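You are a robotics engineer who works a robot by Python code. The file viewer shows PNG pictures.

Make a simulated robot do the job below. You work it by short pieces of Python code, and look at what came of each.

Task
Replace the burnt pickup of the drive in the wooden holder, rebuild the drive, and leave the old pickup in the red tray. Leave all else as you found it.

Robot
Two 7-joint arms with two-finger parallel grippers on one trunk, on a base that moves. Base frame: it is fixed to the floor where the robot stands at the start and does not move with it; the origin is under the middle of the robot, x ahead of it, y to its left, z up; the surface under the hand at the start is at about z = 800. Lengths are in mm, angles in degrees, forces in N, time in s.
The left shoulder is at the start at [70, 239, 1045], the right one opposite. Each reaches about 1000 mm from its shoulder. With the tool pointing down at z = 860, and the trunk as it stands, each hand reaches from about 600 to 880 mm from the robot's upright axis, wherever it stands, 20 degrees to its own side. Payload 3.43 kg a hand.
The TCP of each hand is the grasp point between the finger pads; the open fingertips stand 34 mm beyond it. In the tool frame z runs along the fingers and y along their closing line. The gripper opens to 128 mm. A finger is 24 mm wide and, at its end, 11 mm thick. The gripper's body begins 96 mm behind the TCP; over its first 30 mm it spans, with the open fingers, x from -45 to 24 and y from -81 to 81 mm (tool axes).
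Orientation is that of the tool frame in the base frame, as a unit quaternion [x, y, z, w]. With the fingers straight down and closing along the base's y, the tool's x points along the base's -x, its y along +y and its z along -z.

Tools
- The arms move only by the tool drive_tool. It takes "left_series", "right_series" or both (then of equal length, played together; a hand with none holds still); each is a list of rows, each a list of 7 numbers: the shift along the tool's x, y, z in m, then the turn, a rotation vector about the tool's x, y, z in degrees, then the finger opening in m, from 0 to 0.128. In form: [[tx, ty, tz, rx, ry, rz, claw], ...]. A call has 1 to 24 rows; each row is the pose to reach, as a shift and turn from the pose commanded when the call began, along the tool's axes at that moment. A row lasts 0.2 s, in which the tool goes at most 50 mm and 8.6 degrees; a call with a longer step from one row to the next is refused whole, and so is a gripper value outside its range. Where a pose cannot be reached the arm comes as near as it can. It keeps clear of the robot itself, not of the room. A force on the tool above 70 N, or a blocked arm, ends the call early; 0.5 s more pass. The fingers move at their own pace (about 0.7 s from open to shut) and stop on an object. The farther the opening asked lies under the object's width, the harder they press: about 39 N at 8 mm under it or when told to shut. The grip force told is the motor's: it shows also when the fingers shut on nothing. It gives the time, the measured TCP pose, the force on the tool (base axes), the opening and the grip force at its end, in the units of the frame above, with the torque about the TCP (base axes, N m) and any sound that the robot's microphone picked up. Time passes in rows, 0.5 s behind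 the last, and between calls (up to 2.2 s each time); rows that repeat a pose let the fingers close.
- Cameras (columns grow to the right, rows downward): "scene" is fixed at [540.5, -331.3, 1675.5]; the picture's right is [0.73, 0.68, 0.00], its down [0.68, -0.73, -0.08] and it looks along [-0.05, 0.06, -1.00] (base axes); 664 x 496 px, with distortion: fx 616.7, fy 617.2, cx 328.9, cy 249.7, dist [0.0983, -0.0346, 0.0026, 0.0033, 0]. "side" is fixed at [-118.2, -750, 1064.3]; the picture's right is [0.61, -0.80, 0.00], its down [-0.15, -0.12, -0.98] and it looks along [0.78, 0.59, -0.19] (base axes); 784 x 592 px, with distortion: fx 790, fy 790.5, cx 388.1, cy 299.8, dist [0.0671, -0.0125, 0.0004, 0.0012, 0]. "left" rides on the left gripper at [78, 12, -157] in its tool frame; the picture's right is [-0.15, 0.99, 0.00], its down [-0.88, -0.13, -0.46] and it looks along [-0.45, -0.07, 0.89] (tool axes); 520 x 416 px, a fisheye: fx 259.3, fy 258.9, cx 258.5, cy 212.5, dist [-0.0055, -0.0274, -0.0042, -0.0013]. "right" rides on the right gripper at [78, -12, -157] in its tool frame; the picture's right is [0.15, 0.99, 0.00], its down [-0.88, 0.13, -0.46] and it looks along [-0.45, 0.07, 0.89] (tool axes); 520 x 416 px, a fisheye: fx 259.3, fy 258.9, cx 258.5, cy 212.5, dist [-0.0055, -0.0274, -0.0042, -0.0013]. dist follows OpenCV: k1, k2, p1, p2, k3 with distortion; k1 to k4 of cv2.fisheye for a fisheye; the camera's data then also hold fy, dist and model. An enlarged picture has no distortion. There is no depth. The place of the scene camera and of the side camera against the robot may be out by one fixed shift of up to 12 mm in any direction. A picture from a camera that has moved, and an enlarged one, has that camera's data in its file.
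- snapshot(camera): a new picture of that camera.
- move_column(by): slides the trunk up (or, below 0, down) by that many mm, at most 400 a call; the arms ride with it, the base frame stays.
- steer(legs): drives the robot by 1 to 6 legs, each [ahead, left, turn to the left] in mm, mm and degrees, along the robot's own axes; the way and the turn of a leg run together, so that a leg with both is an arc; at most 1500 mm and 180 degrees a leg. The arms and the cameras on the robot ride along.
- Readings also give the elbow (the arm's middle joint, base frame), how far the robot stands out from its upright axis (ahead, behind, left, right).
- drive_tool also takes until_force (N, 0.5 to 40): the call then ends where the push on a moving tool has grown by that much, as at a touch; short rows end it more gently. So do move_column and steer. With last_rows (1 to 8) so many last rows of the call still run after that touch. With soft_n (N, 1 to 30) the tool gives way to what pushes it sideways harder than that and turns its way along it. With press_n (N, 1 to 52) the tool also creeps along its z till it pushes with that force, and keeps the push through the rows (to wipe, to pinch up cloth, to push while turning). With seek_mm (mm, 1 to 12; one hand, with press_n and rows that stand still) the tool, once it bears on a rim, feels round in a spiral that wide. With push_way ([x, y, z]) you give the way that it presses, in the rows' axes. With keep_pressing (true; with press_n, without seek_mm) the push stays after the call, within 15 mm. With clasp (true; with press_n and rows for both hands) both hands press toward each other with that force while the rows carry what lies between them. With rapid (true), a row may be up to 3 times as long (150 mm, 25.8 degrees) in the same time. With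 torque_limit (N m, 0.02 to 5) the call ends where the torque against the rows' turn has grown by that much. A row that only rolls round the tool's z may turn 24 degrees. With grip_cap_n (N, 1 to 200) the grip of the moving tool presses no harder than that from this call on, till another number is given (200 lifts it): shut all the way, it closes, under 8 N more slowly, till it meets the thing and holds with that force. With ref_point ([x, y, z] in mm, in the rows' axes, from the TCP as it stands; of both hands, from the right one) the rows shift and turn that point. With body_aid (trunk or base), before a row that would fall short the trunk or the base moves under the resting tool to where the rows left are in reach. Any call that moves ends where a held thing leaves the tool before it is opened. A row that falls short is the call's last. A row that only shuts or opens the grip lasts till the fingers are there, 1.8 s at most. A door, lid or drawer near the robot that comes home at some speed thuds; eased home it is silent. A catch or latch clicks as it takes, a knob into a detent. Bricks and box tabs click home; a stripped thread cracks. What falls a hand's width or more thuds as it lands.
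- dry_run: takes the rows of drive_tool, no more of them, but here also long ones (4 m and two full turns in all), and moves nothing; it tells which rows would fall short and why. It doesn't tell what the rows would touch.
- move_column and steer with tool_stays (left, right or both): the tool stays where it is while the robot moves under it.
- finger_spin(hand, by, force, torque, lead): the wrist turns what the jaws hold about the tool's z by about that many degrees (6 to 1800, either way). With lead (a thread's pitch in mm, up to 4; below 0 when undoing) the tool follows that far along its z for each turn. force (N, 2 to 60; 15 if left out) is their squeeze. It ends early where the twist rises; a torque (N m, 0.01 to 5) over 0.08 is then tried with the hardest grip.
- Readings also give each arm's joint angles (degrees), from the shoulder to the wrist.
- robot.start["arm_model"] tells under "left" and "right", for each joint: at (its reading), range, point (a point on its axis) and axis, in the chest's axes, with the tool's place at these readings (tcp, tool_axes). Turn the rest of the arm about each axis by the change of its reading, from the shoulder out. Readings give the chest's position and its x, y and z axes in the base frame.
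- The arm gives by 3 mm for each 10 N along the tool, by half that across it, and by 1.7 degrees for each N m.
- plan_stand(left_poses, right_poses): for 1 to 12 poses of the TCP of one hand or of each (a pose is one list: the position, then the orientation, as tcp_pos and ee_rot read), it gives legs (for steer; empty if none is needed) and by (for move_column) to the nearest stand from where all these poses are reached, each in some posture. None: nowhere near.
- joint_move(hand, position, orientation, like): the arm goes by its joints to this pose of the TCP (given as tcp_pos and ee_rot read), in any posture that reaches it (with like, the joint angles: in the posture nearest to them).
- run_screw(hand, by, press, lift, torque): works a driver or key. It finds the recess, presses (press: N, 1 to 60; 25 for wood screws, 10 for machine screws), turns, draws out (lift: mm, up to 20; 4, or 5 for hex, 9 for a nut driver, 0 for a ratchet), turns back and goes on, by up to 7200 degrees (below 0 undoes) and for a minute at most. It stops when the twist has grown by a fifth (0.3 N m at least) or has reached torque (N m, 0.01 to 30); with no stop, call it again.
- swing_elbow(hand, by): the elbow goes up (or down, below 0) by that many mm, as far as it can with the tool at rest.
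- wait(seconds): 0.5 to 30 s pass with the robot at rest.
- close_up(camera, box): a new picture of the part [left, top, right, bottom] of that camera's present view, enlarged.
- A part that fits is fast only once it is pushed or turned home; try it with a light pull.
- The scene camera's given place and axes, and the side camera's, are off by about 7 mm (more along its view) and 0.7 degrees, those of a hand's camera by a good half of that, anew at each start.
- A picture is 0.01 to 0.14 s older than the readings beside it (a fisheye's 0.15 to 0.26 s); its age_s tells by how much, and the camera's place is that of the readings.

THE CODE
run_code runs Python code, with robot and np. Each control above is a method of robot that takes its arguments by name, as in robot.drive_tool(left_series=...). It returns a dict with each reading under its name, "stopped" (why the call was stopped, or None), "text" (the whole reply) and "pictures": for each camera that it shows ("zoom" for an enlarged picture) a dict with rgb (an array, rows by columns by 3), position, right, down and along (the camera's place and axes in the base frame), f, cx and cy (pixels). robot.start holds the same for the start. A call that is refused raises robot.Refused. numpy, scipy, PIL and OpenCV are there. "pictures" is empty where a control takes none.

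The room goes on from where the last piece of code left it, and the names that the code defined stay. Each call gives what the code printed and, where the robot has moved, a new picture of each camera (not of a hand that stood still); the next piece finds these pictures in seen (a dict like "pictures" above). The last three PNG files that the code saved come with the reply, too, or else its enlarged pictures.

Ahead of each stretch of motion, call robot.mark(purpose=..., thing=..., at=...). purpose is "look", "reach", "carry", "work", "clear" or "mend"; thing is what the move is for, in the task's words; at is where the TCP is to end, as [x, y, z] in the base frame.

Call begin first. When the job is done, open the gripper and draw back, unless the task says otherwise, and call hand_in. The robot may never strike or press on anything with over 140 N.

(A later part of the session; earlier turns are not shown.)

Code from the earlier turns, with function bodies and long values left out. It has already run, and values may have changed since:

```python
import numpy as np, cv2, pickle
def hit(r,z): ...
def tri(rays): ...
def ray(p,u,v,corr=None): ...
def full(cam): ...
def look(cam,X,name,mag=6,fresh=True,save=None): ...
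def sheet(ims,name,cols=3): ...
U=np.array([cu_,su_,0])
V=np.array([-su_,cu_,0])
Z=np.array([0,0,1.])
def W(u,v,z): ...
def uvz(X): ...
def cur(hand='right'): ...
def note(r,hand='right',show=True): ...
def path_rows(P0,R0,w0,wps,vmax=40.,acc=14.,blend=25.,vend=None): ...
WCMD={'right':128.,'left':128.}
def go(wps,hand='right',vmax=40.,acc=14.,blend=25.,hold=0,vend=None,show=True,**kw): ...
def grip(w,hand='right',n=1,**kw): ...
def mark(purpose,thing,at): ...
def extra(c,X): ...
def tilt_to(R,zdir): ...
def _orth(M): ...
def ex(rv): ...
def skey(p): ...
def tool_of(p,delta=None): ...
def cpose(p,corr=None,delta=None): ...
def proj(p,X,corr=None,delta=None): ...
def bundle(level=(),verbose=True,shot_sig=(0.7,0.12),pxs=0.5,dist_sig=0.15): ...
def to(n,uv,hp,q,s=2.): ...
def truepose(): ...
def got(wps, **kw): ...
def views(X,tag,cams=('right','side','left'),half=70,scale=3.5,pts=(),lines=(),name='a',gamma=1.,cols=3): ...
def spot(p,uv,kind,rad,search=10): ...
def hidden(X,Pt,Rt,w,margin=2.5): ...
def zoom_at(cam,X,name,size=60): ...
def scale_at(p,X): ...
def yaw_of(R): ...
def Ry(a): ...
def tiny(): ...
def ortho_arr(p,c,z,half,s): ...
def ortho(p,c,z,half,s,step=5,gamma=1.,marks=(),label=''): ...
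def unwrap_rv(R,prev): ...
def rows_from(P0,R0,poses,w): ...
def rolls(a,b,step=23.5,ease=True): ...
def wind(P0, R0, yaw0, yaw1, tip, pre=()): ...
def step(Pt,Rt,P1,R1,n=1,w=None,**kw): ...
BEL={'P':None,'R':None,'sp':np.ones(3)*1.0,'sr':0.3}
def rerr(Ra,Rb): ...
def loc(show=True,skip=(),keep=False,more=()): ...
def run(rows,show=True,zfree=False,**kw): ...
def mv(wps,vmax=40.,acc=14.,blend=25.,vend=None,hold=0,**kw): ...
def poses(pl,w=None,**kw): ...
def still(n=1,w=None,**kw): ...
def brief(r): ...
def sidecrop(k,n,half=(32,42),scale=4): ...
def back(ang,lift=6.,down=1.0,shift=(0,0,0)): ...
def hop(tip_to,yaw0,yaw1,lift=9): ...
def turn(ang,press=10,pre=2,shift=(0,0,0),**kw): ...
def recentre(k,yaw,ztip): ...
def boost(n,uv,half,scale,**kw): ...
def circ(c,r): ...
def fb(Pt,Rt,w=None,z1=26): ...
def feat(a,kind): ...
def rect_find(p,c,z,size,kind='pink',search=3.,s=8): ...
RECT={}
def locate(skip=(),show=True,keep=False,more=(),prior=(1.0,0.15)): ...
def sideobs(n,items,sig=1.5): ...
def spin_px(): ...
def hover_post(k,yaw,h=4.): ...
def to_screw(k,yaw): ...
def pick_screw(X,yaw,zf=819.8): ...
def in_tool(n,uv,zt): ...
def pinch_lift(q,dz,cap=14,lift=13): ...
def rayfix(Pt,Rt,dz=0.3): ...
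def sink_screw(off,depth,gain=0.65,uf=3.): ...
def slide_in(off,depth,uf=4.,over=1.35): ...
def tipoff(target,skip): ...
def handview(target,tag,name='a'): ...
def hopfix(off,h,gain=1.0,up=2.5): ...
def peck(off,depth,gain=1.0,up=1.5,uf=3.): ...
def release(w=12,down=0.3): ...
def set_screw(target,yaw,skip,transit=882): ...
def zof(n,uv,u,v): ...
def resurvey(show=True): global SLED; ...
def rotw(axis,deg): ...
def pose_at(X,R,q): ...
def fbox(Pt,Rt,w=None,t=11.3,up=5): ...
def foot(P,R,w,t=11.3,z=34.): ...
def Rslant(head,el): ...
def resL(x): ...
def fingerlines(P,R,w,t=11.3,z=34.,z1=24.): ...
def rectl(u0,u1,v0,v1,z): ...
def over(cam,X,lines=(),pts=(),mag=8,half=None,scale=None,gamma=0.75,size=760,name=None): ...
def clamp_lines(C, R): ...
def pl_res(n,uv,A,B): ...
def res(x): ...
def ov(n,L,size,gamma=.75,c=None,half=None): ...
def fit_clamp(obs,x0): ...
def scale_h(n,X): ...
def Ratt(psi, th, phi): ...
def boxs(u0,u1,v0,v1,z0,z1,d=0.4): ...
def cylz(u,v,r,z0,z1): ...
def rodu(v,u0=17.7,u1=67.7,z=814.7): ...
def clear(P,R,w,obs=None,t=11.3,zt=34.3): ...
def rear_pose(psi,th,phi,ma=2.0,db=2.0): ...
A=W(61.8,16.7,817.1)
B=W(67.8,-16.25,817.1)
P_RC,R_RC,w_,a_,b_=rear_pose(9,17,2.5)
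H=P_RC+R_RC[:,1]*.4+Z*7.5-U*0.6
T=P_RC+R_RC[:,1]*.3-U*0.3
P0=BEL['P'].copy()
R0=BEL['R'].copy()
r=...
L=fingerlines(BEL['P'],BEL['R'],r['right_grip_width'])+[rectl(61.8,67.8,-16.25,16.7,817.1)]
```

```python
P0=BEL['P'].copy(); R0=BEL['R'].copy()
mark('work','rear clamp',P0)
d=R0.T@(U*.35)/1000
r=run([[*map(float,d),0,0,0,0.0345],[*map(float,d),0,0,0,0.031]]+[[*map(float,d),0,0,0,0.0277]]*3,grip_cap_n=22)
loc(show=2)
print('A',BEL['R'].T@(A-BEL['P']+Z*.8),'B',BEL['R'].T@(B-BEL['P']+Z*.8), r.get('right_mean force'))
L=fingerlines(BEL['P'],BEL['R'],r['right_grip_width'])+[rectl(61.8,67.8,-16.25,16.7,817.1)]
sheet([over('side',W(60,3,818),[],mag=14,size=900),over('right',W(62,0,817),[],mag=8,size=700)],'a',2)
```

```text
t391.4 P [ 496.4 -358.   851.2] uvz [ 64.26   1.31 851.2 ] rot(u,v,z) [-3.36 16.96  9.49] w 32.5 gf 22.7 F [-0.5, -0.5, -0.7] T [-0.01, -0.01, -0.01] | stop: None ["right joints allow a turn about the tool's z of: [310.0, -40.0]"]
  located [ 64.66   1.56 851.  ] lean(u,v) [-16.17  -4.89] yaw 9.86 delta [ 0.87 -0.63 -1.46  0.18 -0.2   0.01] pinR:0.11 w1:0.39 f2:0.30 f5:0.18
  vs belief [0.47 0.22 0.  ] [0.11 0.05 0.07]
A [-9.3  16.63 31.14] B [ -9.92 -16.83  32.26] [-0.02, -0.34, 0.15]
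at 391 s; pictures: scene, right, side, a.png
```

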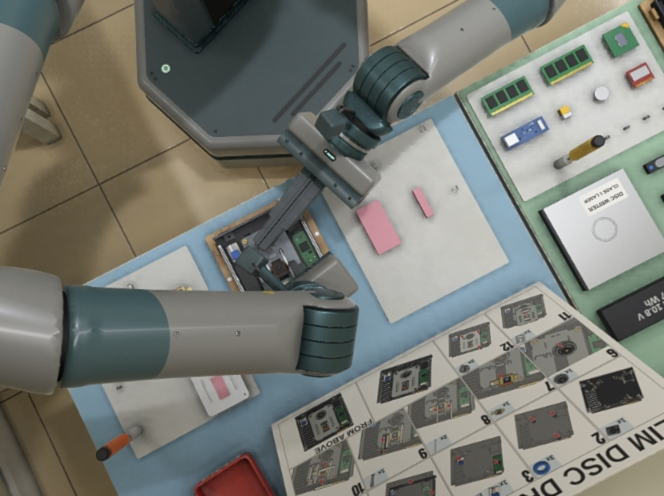

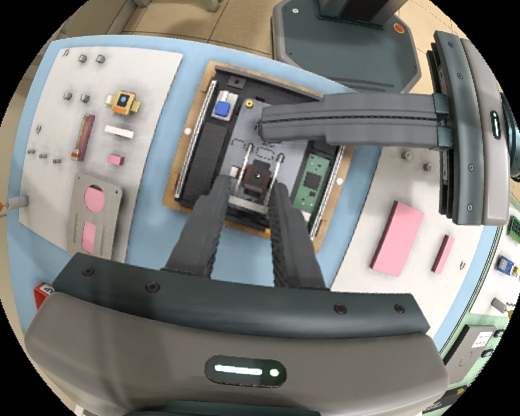

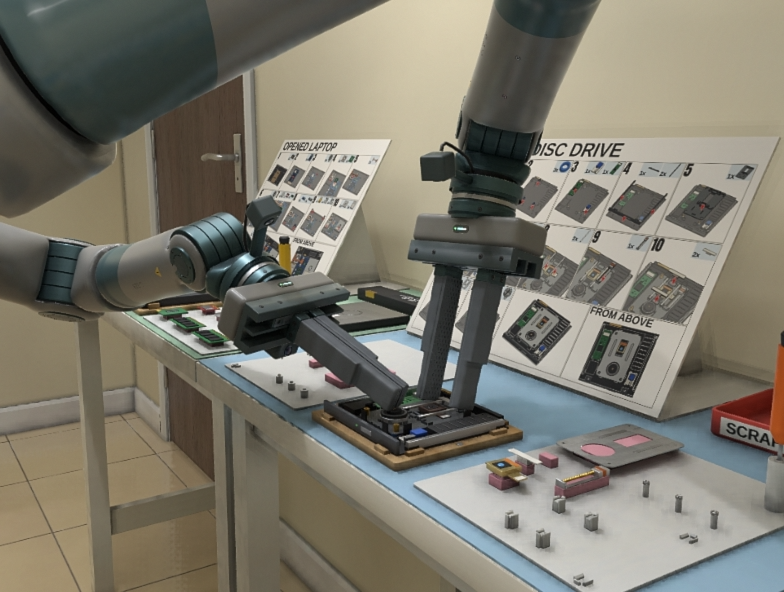

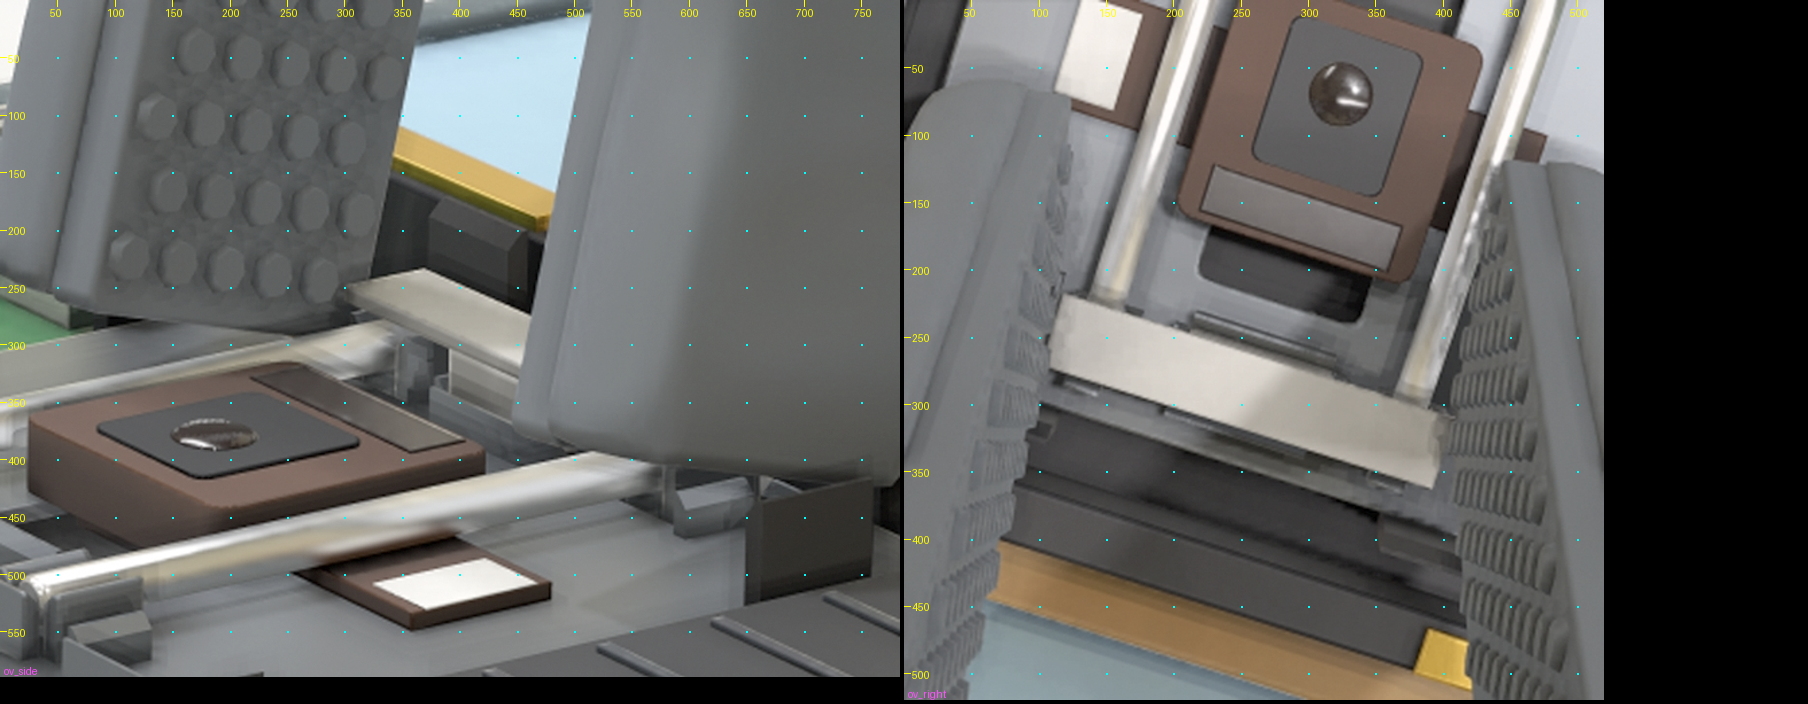

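```python
P0=BEL['P'].copy(); R0=BEL['R'].copy(); G_RC=(P0.copy(),R0.copy())
mark('work','rear clamp',P0+Z*9)
r=poses([(P0+Z*d,R0) for d in (3,7,9,9,9)],until_force=12)
loc(show=2); print(r.get('right_mean force'),r['left_ft_force'])
sheet([over('side',W(60,3,822),[],mag=10,size=900,name='z1'),over('right',W(62,0,822),[],mag=7,size=700,name='z2')],'a',2)
```

```text
t392.6 P [ 496.  -357.8  859.6] uvz [ 63.82   1.36 859.6 ] rot(u,v,z) [-3.34 16.83  9.5 ] w 32.5 gf 22.5 F [1.0, -0.5, 0.3] T [0.01, 0.02, 0.01] | stop: None ["right joints allow a turn about the tool's z of: [310.0, -40.0]", 'heard: pop']
  located [ 64.26   1.38 859.82] lean(u,v) [-16.22  -4.85] yaw 9.87 delta [-0.01  1.08 -1.27  0.17 -0.14  0.05] pinR:0.10 w1:0.45 f2:0.22 f5:0.19
  vs belief [-0.4  -0.17 -0.18] [0.04 0.05 0.01]
[0.31, -0.28, 0.13] [0.2, 0.4, 2.9]
at 393 s; pictures: scene, right, side, a.png
```

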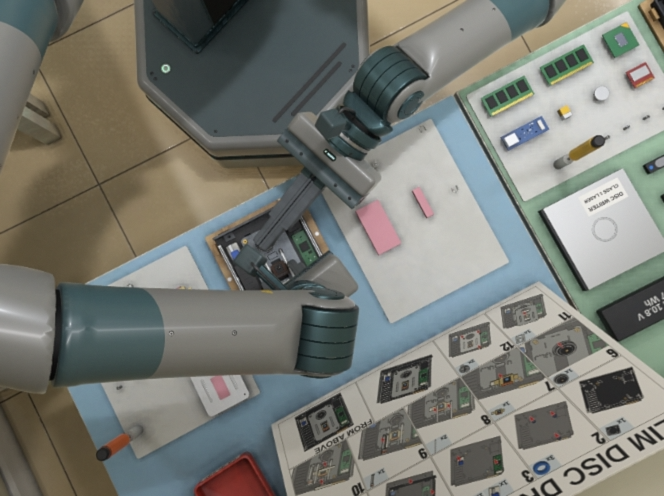

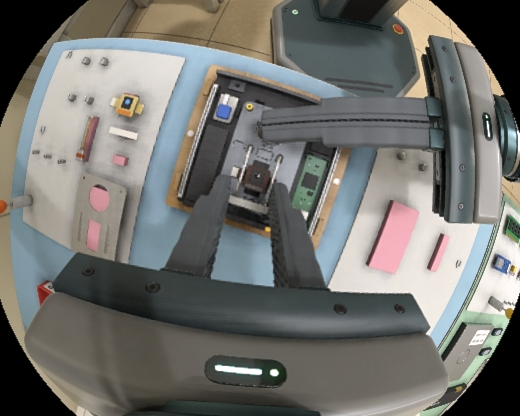

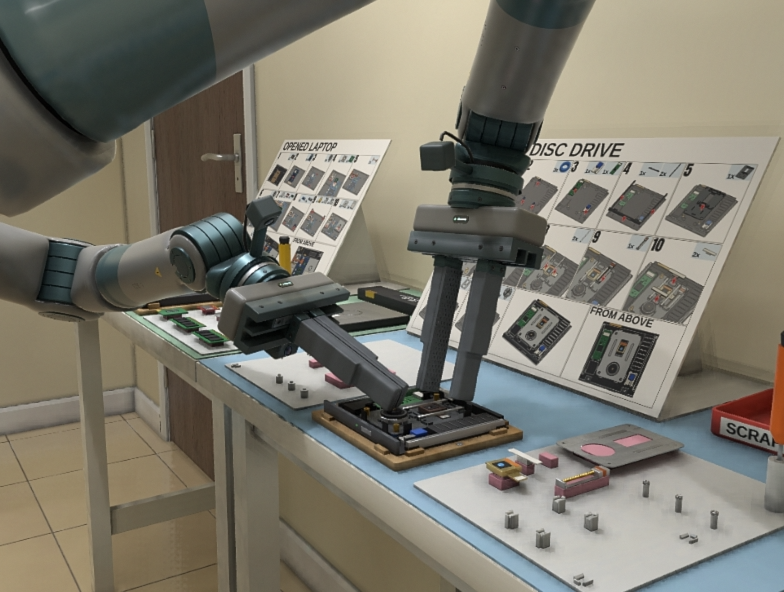

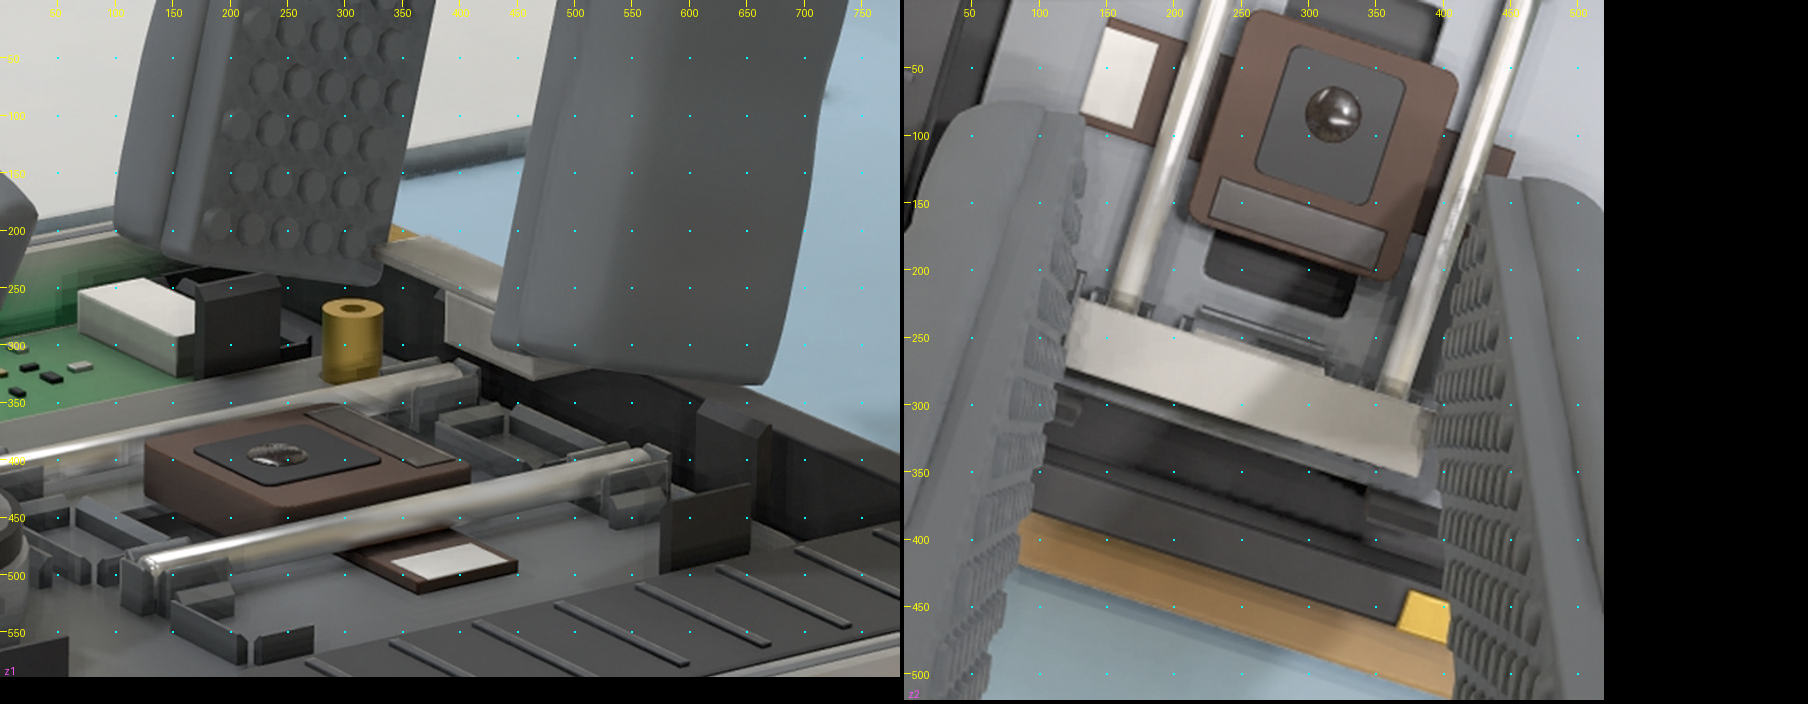

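```python
T=W(64.06,-130.2,848.05)
print(clear(T,R_RC,32.5,{'fc':boxs(35,41.2,-148.2,-115,810,815.1),'cover':boxs(85,100,-177,-114,809,810.6,1),'ls':boxs(28,76,-185,-175,809,814.7,1)}),clear(T,R_RC,38.5,{'fc':boxs(35,41.2,-148.2,-115,810,815.1)}))
mark('carry','rear clamp',T)
R1=BEL['R'].copy()
r=mv([(W(64,-10,870),R1,None),(W(64,-118,868),R_RC,None),(T+Z*4,R_RC,None)],blend=[10,16],hold=3)
loc(skip=('f2',))
Pc=BEL['P']+BEL['R']@G_RC[1].T@(W(64.8,0.22,817.1)-G_RC[0]+Z*.9); print(uvz(Pc))
L=fingerlines(BEL['P'],BEL['R'],r['right_grip_width'])+[rectl(60.1,68.3,-138.55,-124.55,809.65)]
sheet([over('side',Pc,L,mag=8,size=900,name='z1'),over('right',Pc,L+clamp_lines(Pc,np.eye(3)),mag=6,size=700,name='z2')],'a',2)
```

```text
{'fc': 2.27, 'cover': 14.68, 'ls': 13.86} {'fc': 2.27}
t394.7 P [ 450.2 -483.9  851.7] uvz [  64.22 -132.8   851.7 ] rot(u,v,z) [-3.77 16.63  9.27] w 32.5 gf 22.9 F [-0.3, -0.1, -0.2] T [0.0, 0.0, -0.02] | stop: None ["right joints allow a turn about the tool's z of: [340.0, -30.0]"]
  located [  63.99 -131.53  851.26] lean(u,v) [-16.12  -5.13] yaw 9.91 delta [-0.88  0.94 -1.27 -0.1  -0.08 -0.17] pinR:0.21 w1:0.23 w2:0.14 w3:0.10 bC:0.25 con:0.21
  vs belief [-0.07 -1.33 -0.79] [ 0.01 -0.01  0.18]
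[  64.17 -133.    818.27]
at 395 s; pictures: scene, right, side, a.png
```

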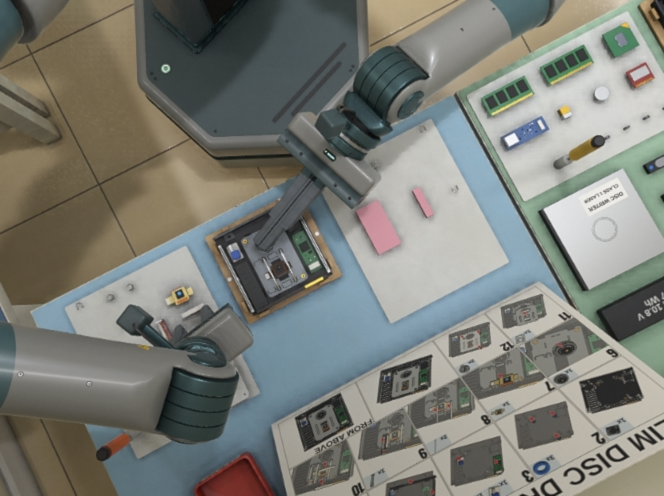

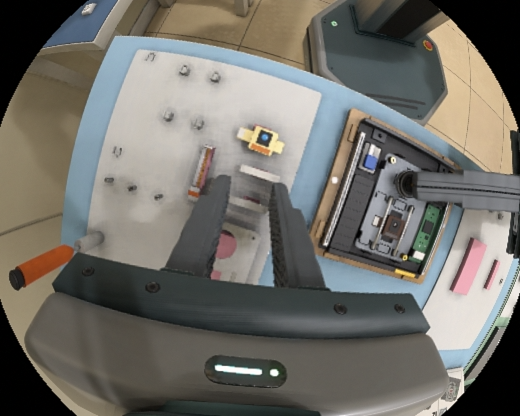

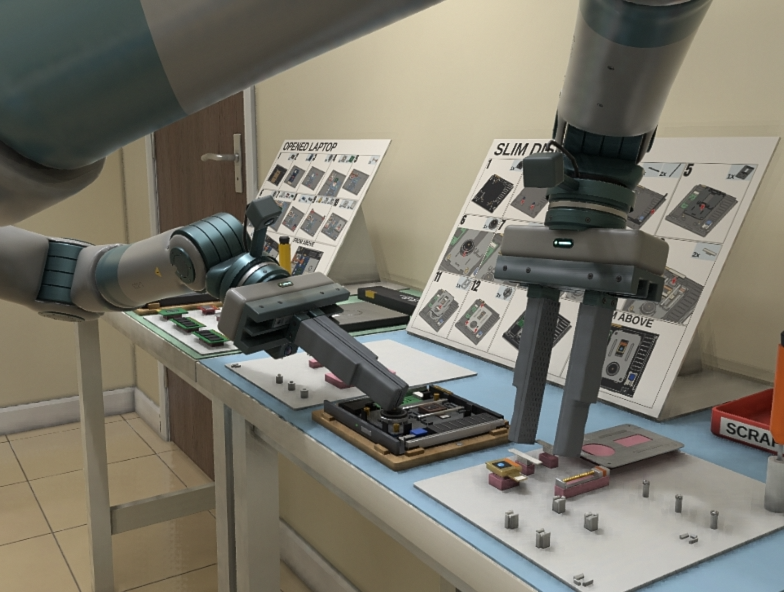

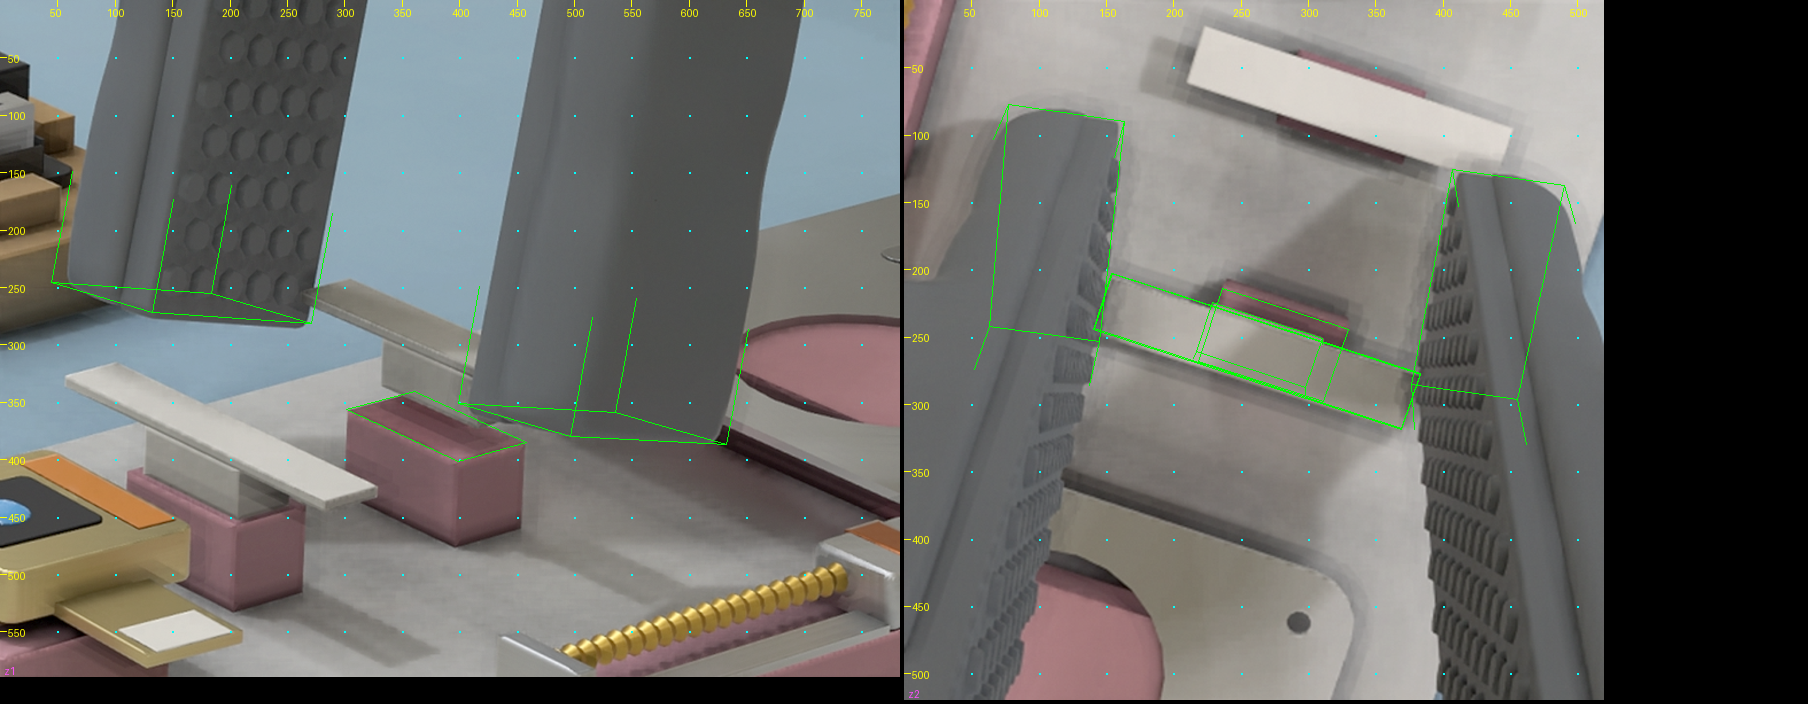

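```python
P0=BEL['P'].copy(); R0=BEL['R'].copy()
r=poses([(P0+V*1.2-Z*.6,R0),(P0+V*1.4-Z*1.8,R0),(P0+V*1.4-Z*2.7,R0),(P0+V*1.4-Z*3.2,R0),(P0+V*1.4-Z*3.2,R0),(P0+V*1.4-Z*3.2,R0)],until_force=2.0)
loc(skip=('f2',))
Pc=BEL['P']+BEL['R']@G_RC[1].T@(W(64.8,0.22,817.1)-G_RC[0]+Z*.9); print(uvz(Pc),r.get('right_mean force'))
L=[rectl(60.1,68.3,-138.55,-124.55,809.65)]
sheet([over('side',Pc,L,mag=12,size=900,name='z1'),over('right',Pc,L,mag=6,size=700,name='z2')],'a',2)
```

```text
t396.1 P [ 451.  -480.2  849.8] uvz [  63.69 -129.05  849.8 ] rot(u,v,z) [-3.77 16.63  9.27] w 32.5 gf 22.9 F [0.3, 0.1, 0.8] T [0.0, 0.0, 0.0] | stop: None ["right joints allow a turn about the tool's z of: [340.0, -30.0]"]
  located [  63.67 -128.47  848.6 ] lean(u,v) [-16.11  -5.02] yaw 9.91 delta [ 0.05 -0.42 -0.43 -0.09  0.07 -0.18] pinR:0.20 w1:0.24 w2:0.15 w3:0.09 bC:0.23 con:0.16
  vs belief [-0.32  1.65  0.53] [ 0.11 -0.01 -0.  ]
[  63.85 -129.88  815.6 ] [0.01, 0.13, -0.22]
at 396 s; pictures: scene, right, side, a.png
```

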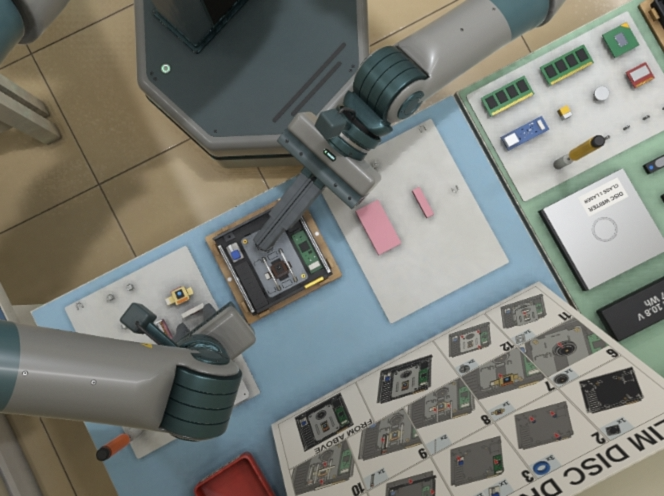

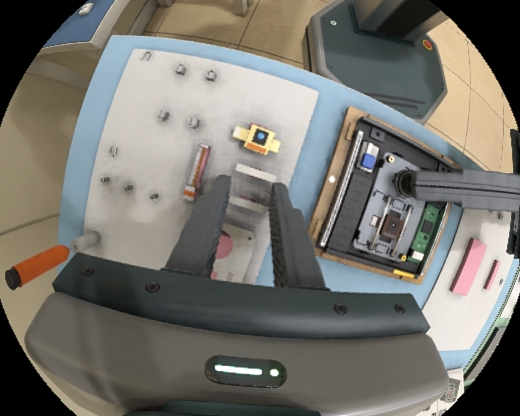

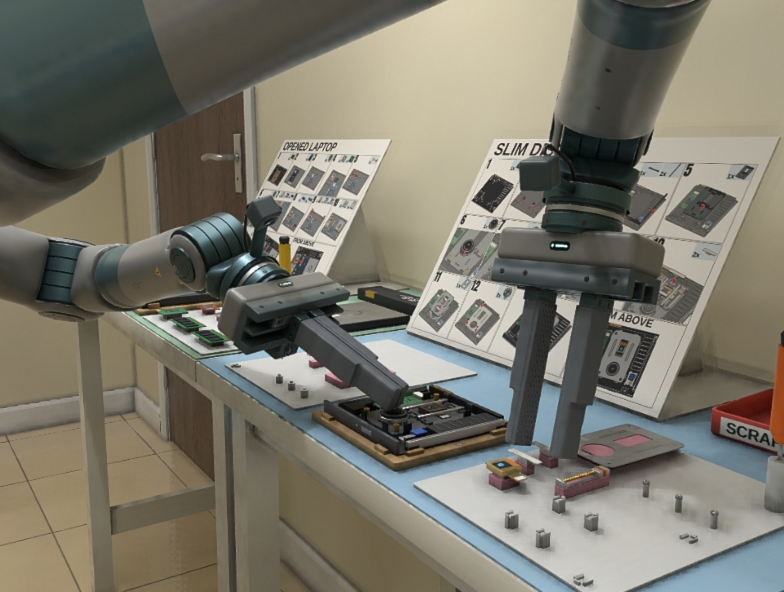

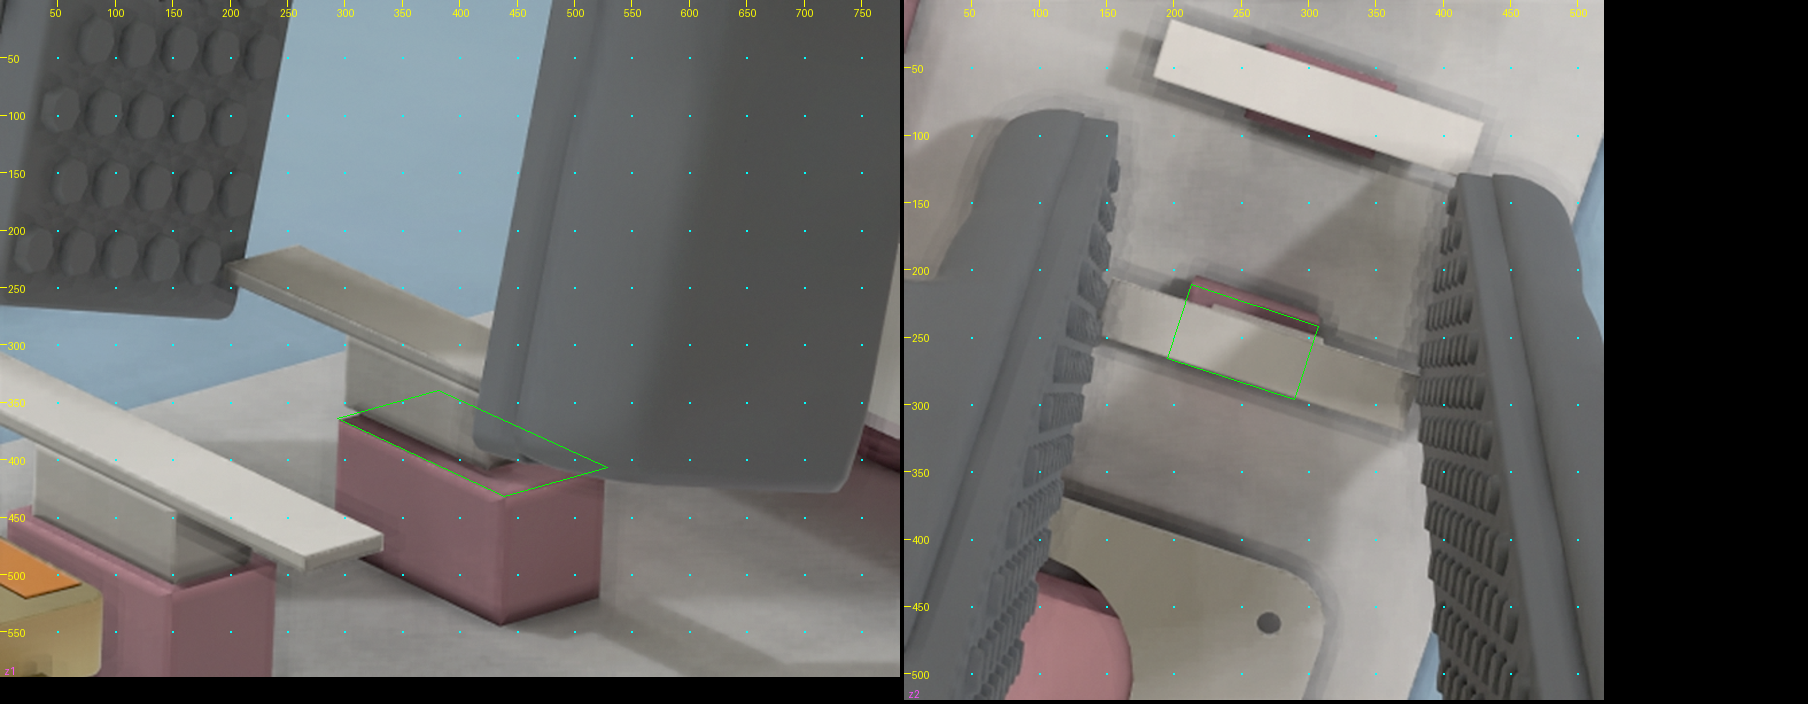

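```python
P0=BEL['P'].copy(); R0=BEL['R'].copy()
mark('clear','rear clamp',P0)
d=R0.T@(-Z*.3)/1000
r=run([[*map(float,d),0,0,0,0.0277]]+[[*map(float,d),0,0,0,0.038]]*2)
RECT.pop('f2',None)
s=full('scene'); sd=full('side')
for q in [(272,425),(540,282)]: print('board foot',uvz(hit(ray(s,*q),800)))
for a,b in [((540,282),(408,331)),((272,425),(655,415))]: print(uvz(tri([ray(s,*a),ray(sd,*b)])[0]))
X=tri([ray(s,*(664,385)),ray(sd,*(470,205))]); print(uvz(X[0]),X[1])
resurvey()
look('scene',W(40,0,815),'s1',9)
ortho('s1',(40,0),815.5,(34,36),15,step=2,gamma=.8).save('a.png')
sheet([over('side',W(55,-131,814),[],mag=8,size=700)],'b')
Pl,Rl=cur('left'); print([uvz(Pl+Rl@np.array([x,y,34])).round(1).tolist() for x in(-12,12) for y in (-11.5,11.5)])
```

```text
t397.3 P [ 450.1 -479.8  849.6] uvz [  62.71 -128.98  849.6 ] rot(u,v,z) [-3.68 16.76  9.39] w 38.2 gf 0.1 F [0.7, -0.2, -0.2] T [0.0, -0.01, -0.01] | stop: None ["right joints allow a turn about the tool's z of: [340.0, -30.0]"]
board foot [ 227.86 -107.86  800.  ]
board foot [225.81 314.63 800.  ]
[226.65 313.26 801.8 ]
[ 226.24 -106.02  806.37]
[353.74 328.51 970.18] [6.914742841176454, 6.914742841176457]
survey bC +0.57 -0.16 | w1 +0.53 -0.17 | w2 +0.52 -0.16 | w3 +0.55 -0.14 SLED [-0.29  0.29]
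[[10.8, 2.9, 822.4], [-10.9, -4.9, 822.2], [14.0, -6.5, 844.3], [-7.7, -14.2, 844.1]]
at 397 s; pictures: scene, right, side, a.png, b.png
```

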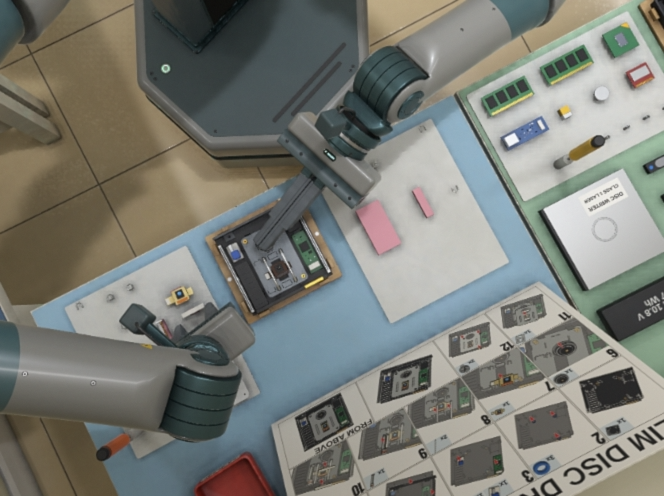

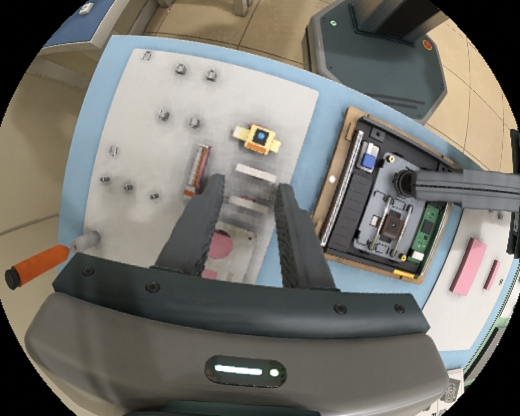

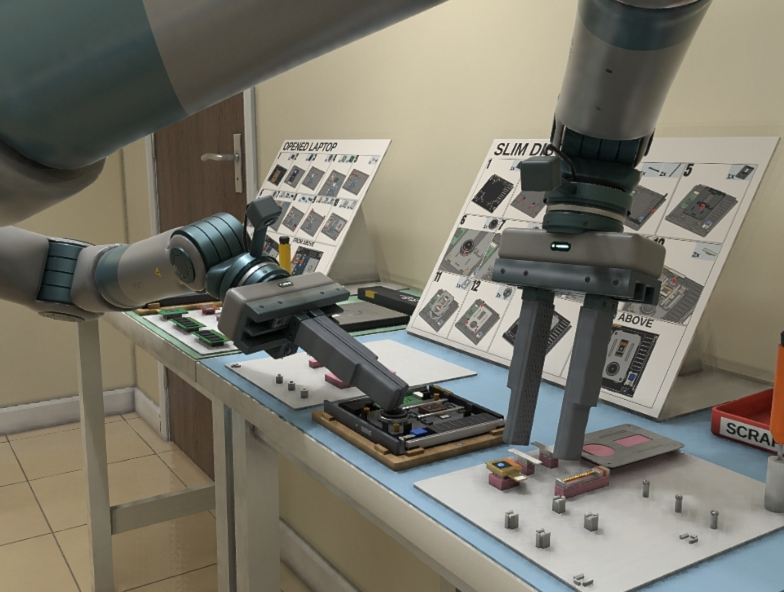

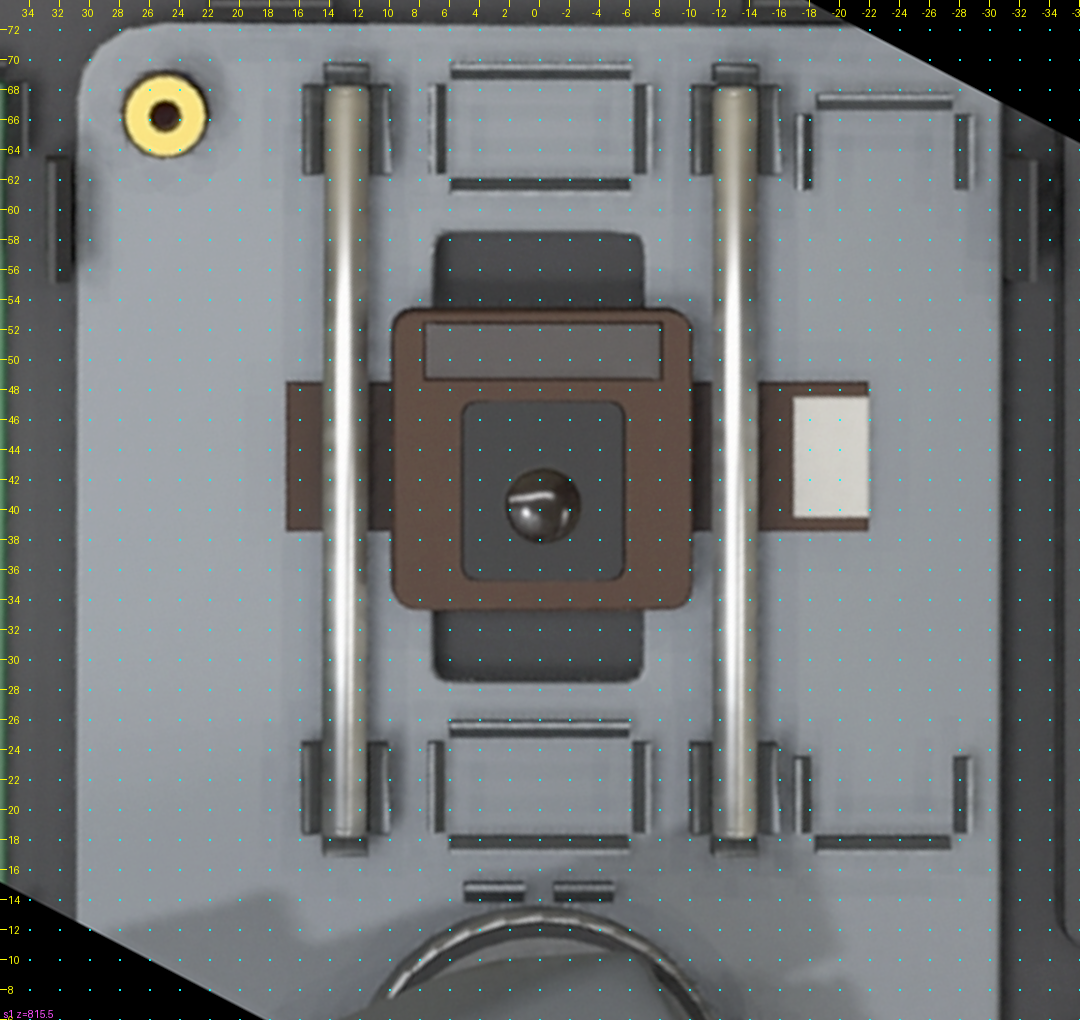

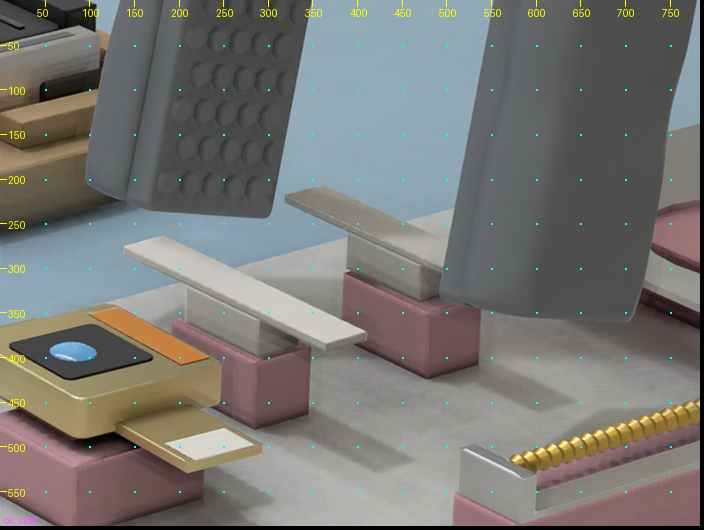

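```python
SO=np.array([0.35,-0.1])
def sled_obs(SO,parts=('pick','rodL','rodR')):
    o={}
    o['forks']=np.vstack([boxs(u0,u0+6.1,s*13+a,s*13+a+1.2,812,815.6) for u0 in(18,62) for s in(-1,1) for a in(-2.95,1.75)]+[boxs(u0,u0+1.3,s*13-1.5,s*13+1.5,812,815.6) for u0 in(16.6,68.2) for s in(-1,1)])
    o['sock']=np.vstack([boxs(c+a,c+a+1.2,-6,6,812,814.75) for c in(21,65) for a in(-4.4,3.3)]+[boxs(c-3,c+3,a,a+1.2,812,814.75) for c in(21,65) for a in(-7.45,6.25)])
    o['lsg']=np.vstack([boxs(u0,u0+5,a,a+1.2,812,814.75) for u0 in(18,61) for a in(-18,-28.7)]+[boxs(u0,u0+1.2,-27.4,-18.3,812,814.75) for u0 in(16.7,66.3)])
    o['spin']=np.vstack([cylz(0,0,12.6,812,819.3),cylz(0,0,7.3,819,822.2),boxs(13.4,14.8,-5,5,812,814.8)])
    o['sled']=boxs(-18,72,-30.5,31,811,811.65,1.5)
    o['bossC']=cylz(66,25,2.7,812,817.6)
    o['tabs']=np.vstack([boxs(u0,u0+8,s*31.3+min(0,s*1.5),s*31.3+max(0,s*1.5),812,819.7) for u0 in(-11,55) for s in(-1,1)]+[boxs(72.3,73.9,a,a+8,812,819.7) for a in(14,-22)])
    o['wall']=boxs(77.9,82,-50,50,812,816.7,1); o['rib']=boxs(10,77,-45,-35,812,815.3,1)
    if 'pick' in parts: o['pick']=boxs(33,53,-10,10,812,816.3,.6); o['wings']=boxs(38,48.2,-22,17,811.7,812.8,.8)
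    if 'rodL' in parts: o['rodL']=rodu(13,18,68)
    if 'rodR' in parts: o['rodR']=rodu(-13,18,68)
    if 'ls' in parts: o['ls']=np.vstack([boxs(18,20,-27.4,-18.4,812,816.65),boxs(54,65.8,-27.4,-18.4,812,816.65),boxs(20,54,-27.4,-20,812,815.8)])
    return {k:v+np.r_[SO,0] for k,v in o.items()}
R_ROD=Ratt(0,35,0); APX=np.array([-12,0,34.])
def rod_pose(v,u0=18.35,zc=814.7,du=12.0,dz=-1.8): return W(u0+du,v,zc+dz)-R_ROD@APX
for v,parts in((12.9,('pick','rodR')),(-13.1,('pick','rodL'))):
    P=rod_pose(v); print(uvz(P),{k:x for k,x in clear(P,R_ROD,6.5,sled_obs(SO,parts)).items() if x<3})
P0,R0=BEL['P'],BEL['R']
tg=[(rod_pose(12.9)+Z*8,R_ROD),(rod_pose(-195.1,-34.3,811.2),R_ROD),(rod_pose(-224.9,-34.3,811.2),R_ROD)]
print(robot.dry_run(right_series=rows_from(P0,R0,tg,6.5))['text'])
look('scene',W(-9,-210,812),'s1',8); look('side',W(-9,-210,810),'s2',6)
ortho('s1',(-9,-210),812,(32,24),14,step=2,gamma=1).save('a.png'); ov('s2',[rectl(-34.3,15.7,v-1.5,v+1.5,812) for v in(-195.1,-224.9)],1100).save('b.png')
```

```text
[ 40.02  12.9  847.63] {'forks': 0.92, 'sock': 0.77, 'sled': 1.02, 'pick': 0.51}
[ 40.02 -13.1  847.63] {'forks': 0.92, 'sock': 0.77, 'lsg': 2.2, 'sled': 1.02, 'pick': 0.51}
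every row is in reach
at 397 s; pictures: scene, side, a.png, b.png
```

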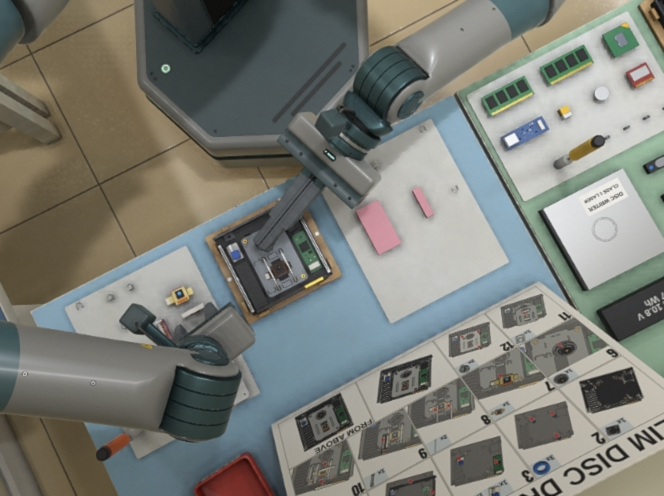

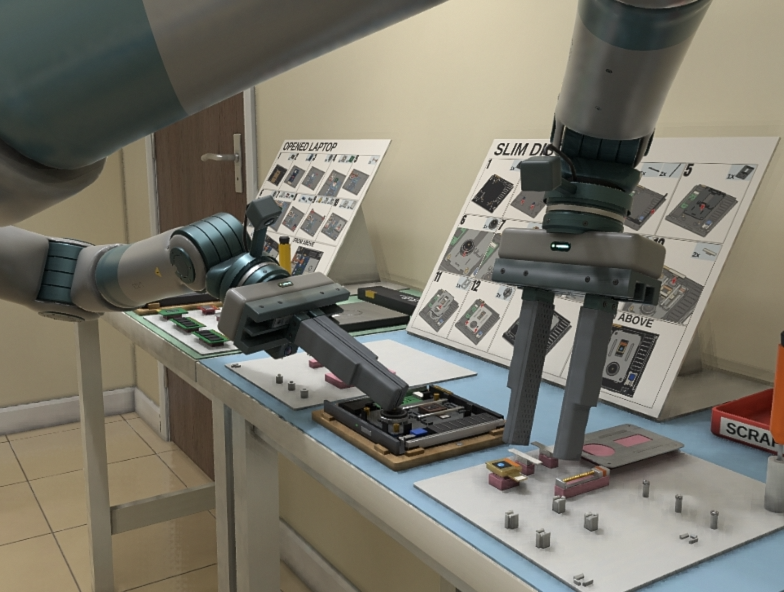

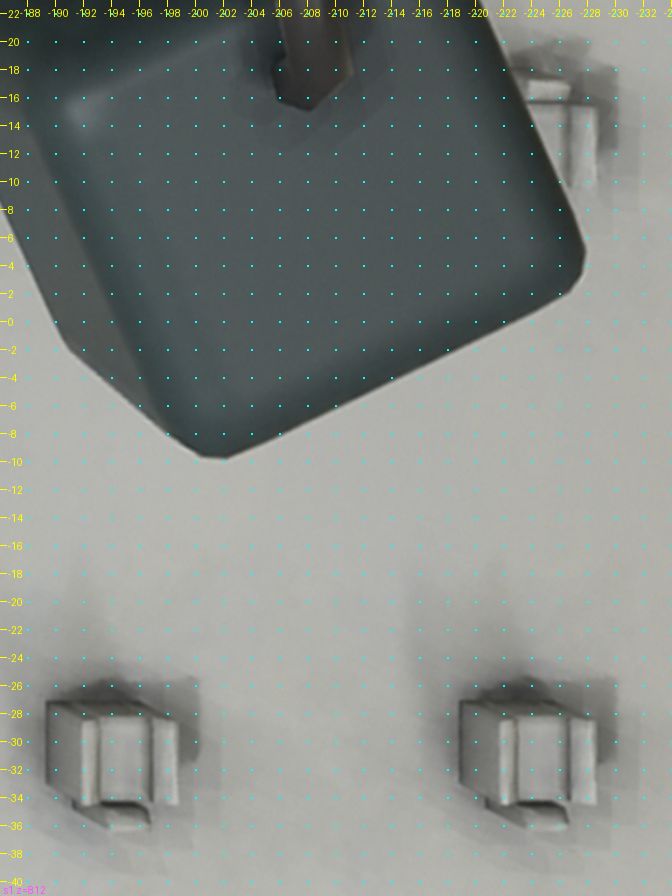

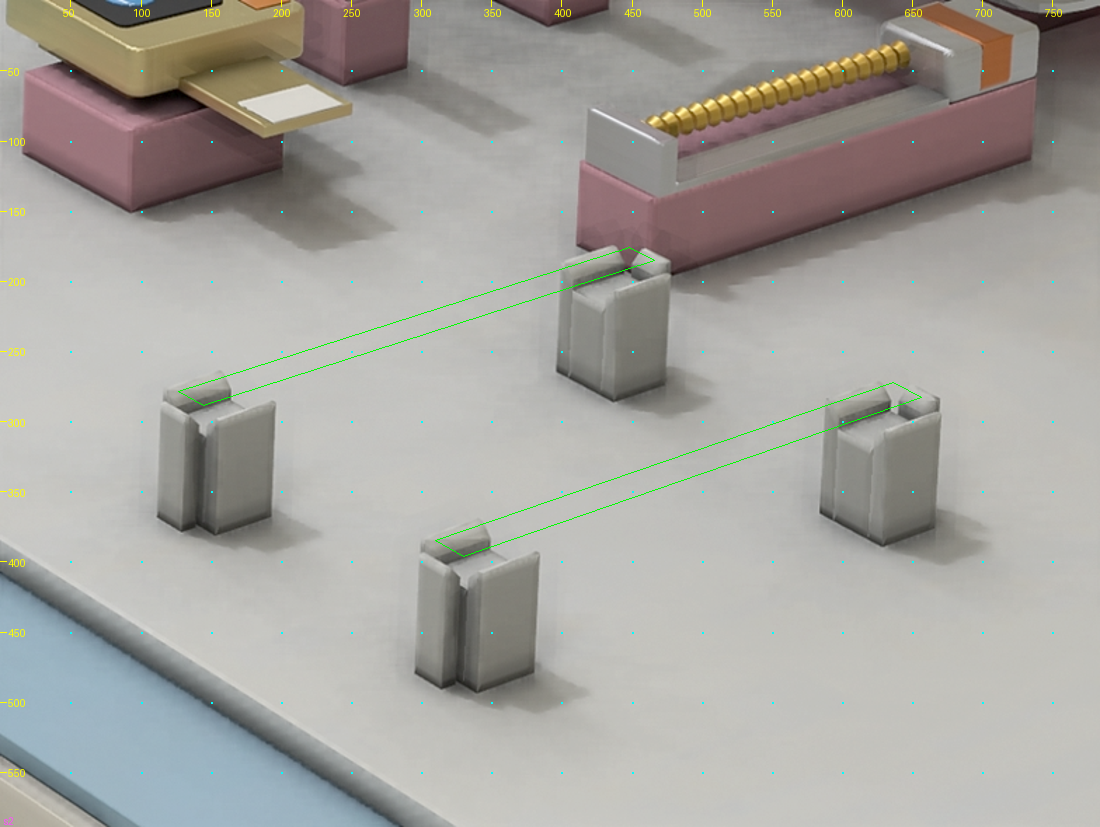

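```python
def rod_pose(v,u0=18.35,zc=814.7,du=11.85,dz=-1.8): return W(u0+du,v,zc+dz)-R_ROD@APX
T=rod_pose(-13.1)
mark('reach','right guide rod',T)
rows=path_rows(BEL['P'],BEL['R'],WCMD['right'],[(BEL['P']+Z*24,BEL['R'],38),(T+Z*22-V*25+U*6,R_ROD,8),(T+Z*7,R_ROD,7)],40.,14.,[14,14],None); rows+=[rows[-1]]*3
Pl,Rl=cur('left')
lr=[[*map(float,Rl.T@(Z*a-U*b)/1000),0,0,0,0] for a,b in((2,0),(3.2,1),(3.2,4),(2.5,6),(1,6),(0,6))]; lr+=[lr[-1]]*(len(rows)-len(lr))
r=run(rows,left_series=lr)
print(r['left_ft_force'],uvz(np.array(r['left_tcp_pos'])),r['left_elbow'],r['right_joint angles'])
Pl,Rl=cur('left')
mark('work','drive (hold the sled down)',Pl)
r=robot.drive_tool(left_series=[[0,0,0,0,0,0,0]]*3,press_n=18,keep_pressing=True,push_way=[float(x) for x in Rl.T@np.array([0,0,-1.])]); note(r,'left'); print(r['left_elbow'])
loc(show=2)
L=fingerlines(BEL['P'],BEL['R'],r['right_grip_width'])+[rectl(18.35,68.35,v-1.5,v+1.5,814.7) for v in(12.9,-13.1)]
sheet([over('side',W(26,-10,822),L,mag=10,size=900),over('right',W(30,-10,817),L,mag=6,size=700)],'a',2)
```

```text
t399.8 P [ 467.6 -363.3  854.3] uvz [ 39.05 -13.58 854.3 ] rot(u,v,z) [ 0.11 34.66 -0.38] w 7.0 gf 0.0 F [-0.9, -0.3, -0.5] T [-0.01, 0.01, 0.0] | stop: None ["left joints allow a turn about the tool's z of: [250.0, -150.0]", "right joints allow a turn about the tool's z of: [320.0, -40.0]"]
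[-0.4, -1.3, 3.2] [-15.74  23.74 848.2 ] [465.3, 233.5, 872.9] [-51.0, 132.9, 30.1, 99.8, -39.2, 82.8, -136.2]
t400.7 P [ 428.9 -308.8  847.5] uvz [-16.04  24.27 847.5 ] rot(u,v,z) [-63.2   43.66  94.94] w 0.4 gf 0.5 F [0.5, 0.7, 16.3] T [-0.44, -0.03, 0.05] | stop: None ["left joints allow a turn about the tool's z of: [240.0, -140.0]"]
[460.5, 236.2, 867.7]
  located [ 40.45 -13.23 854.62] lean(u,v) [-32.76   0.14] yaw -0.27 delta [ 0.07  1.01 -1.37  0.01  0.01 -0.04] pinR:0.04 w1:0.05 w2:0.06 w3:0.07
  vs belief [ 0.58 -0.13 -0.02] [-0.01 -0.12 -0.27]
at 401 s; pictures: scene, right, left, side, a.png
```

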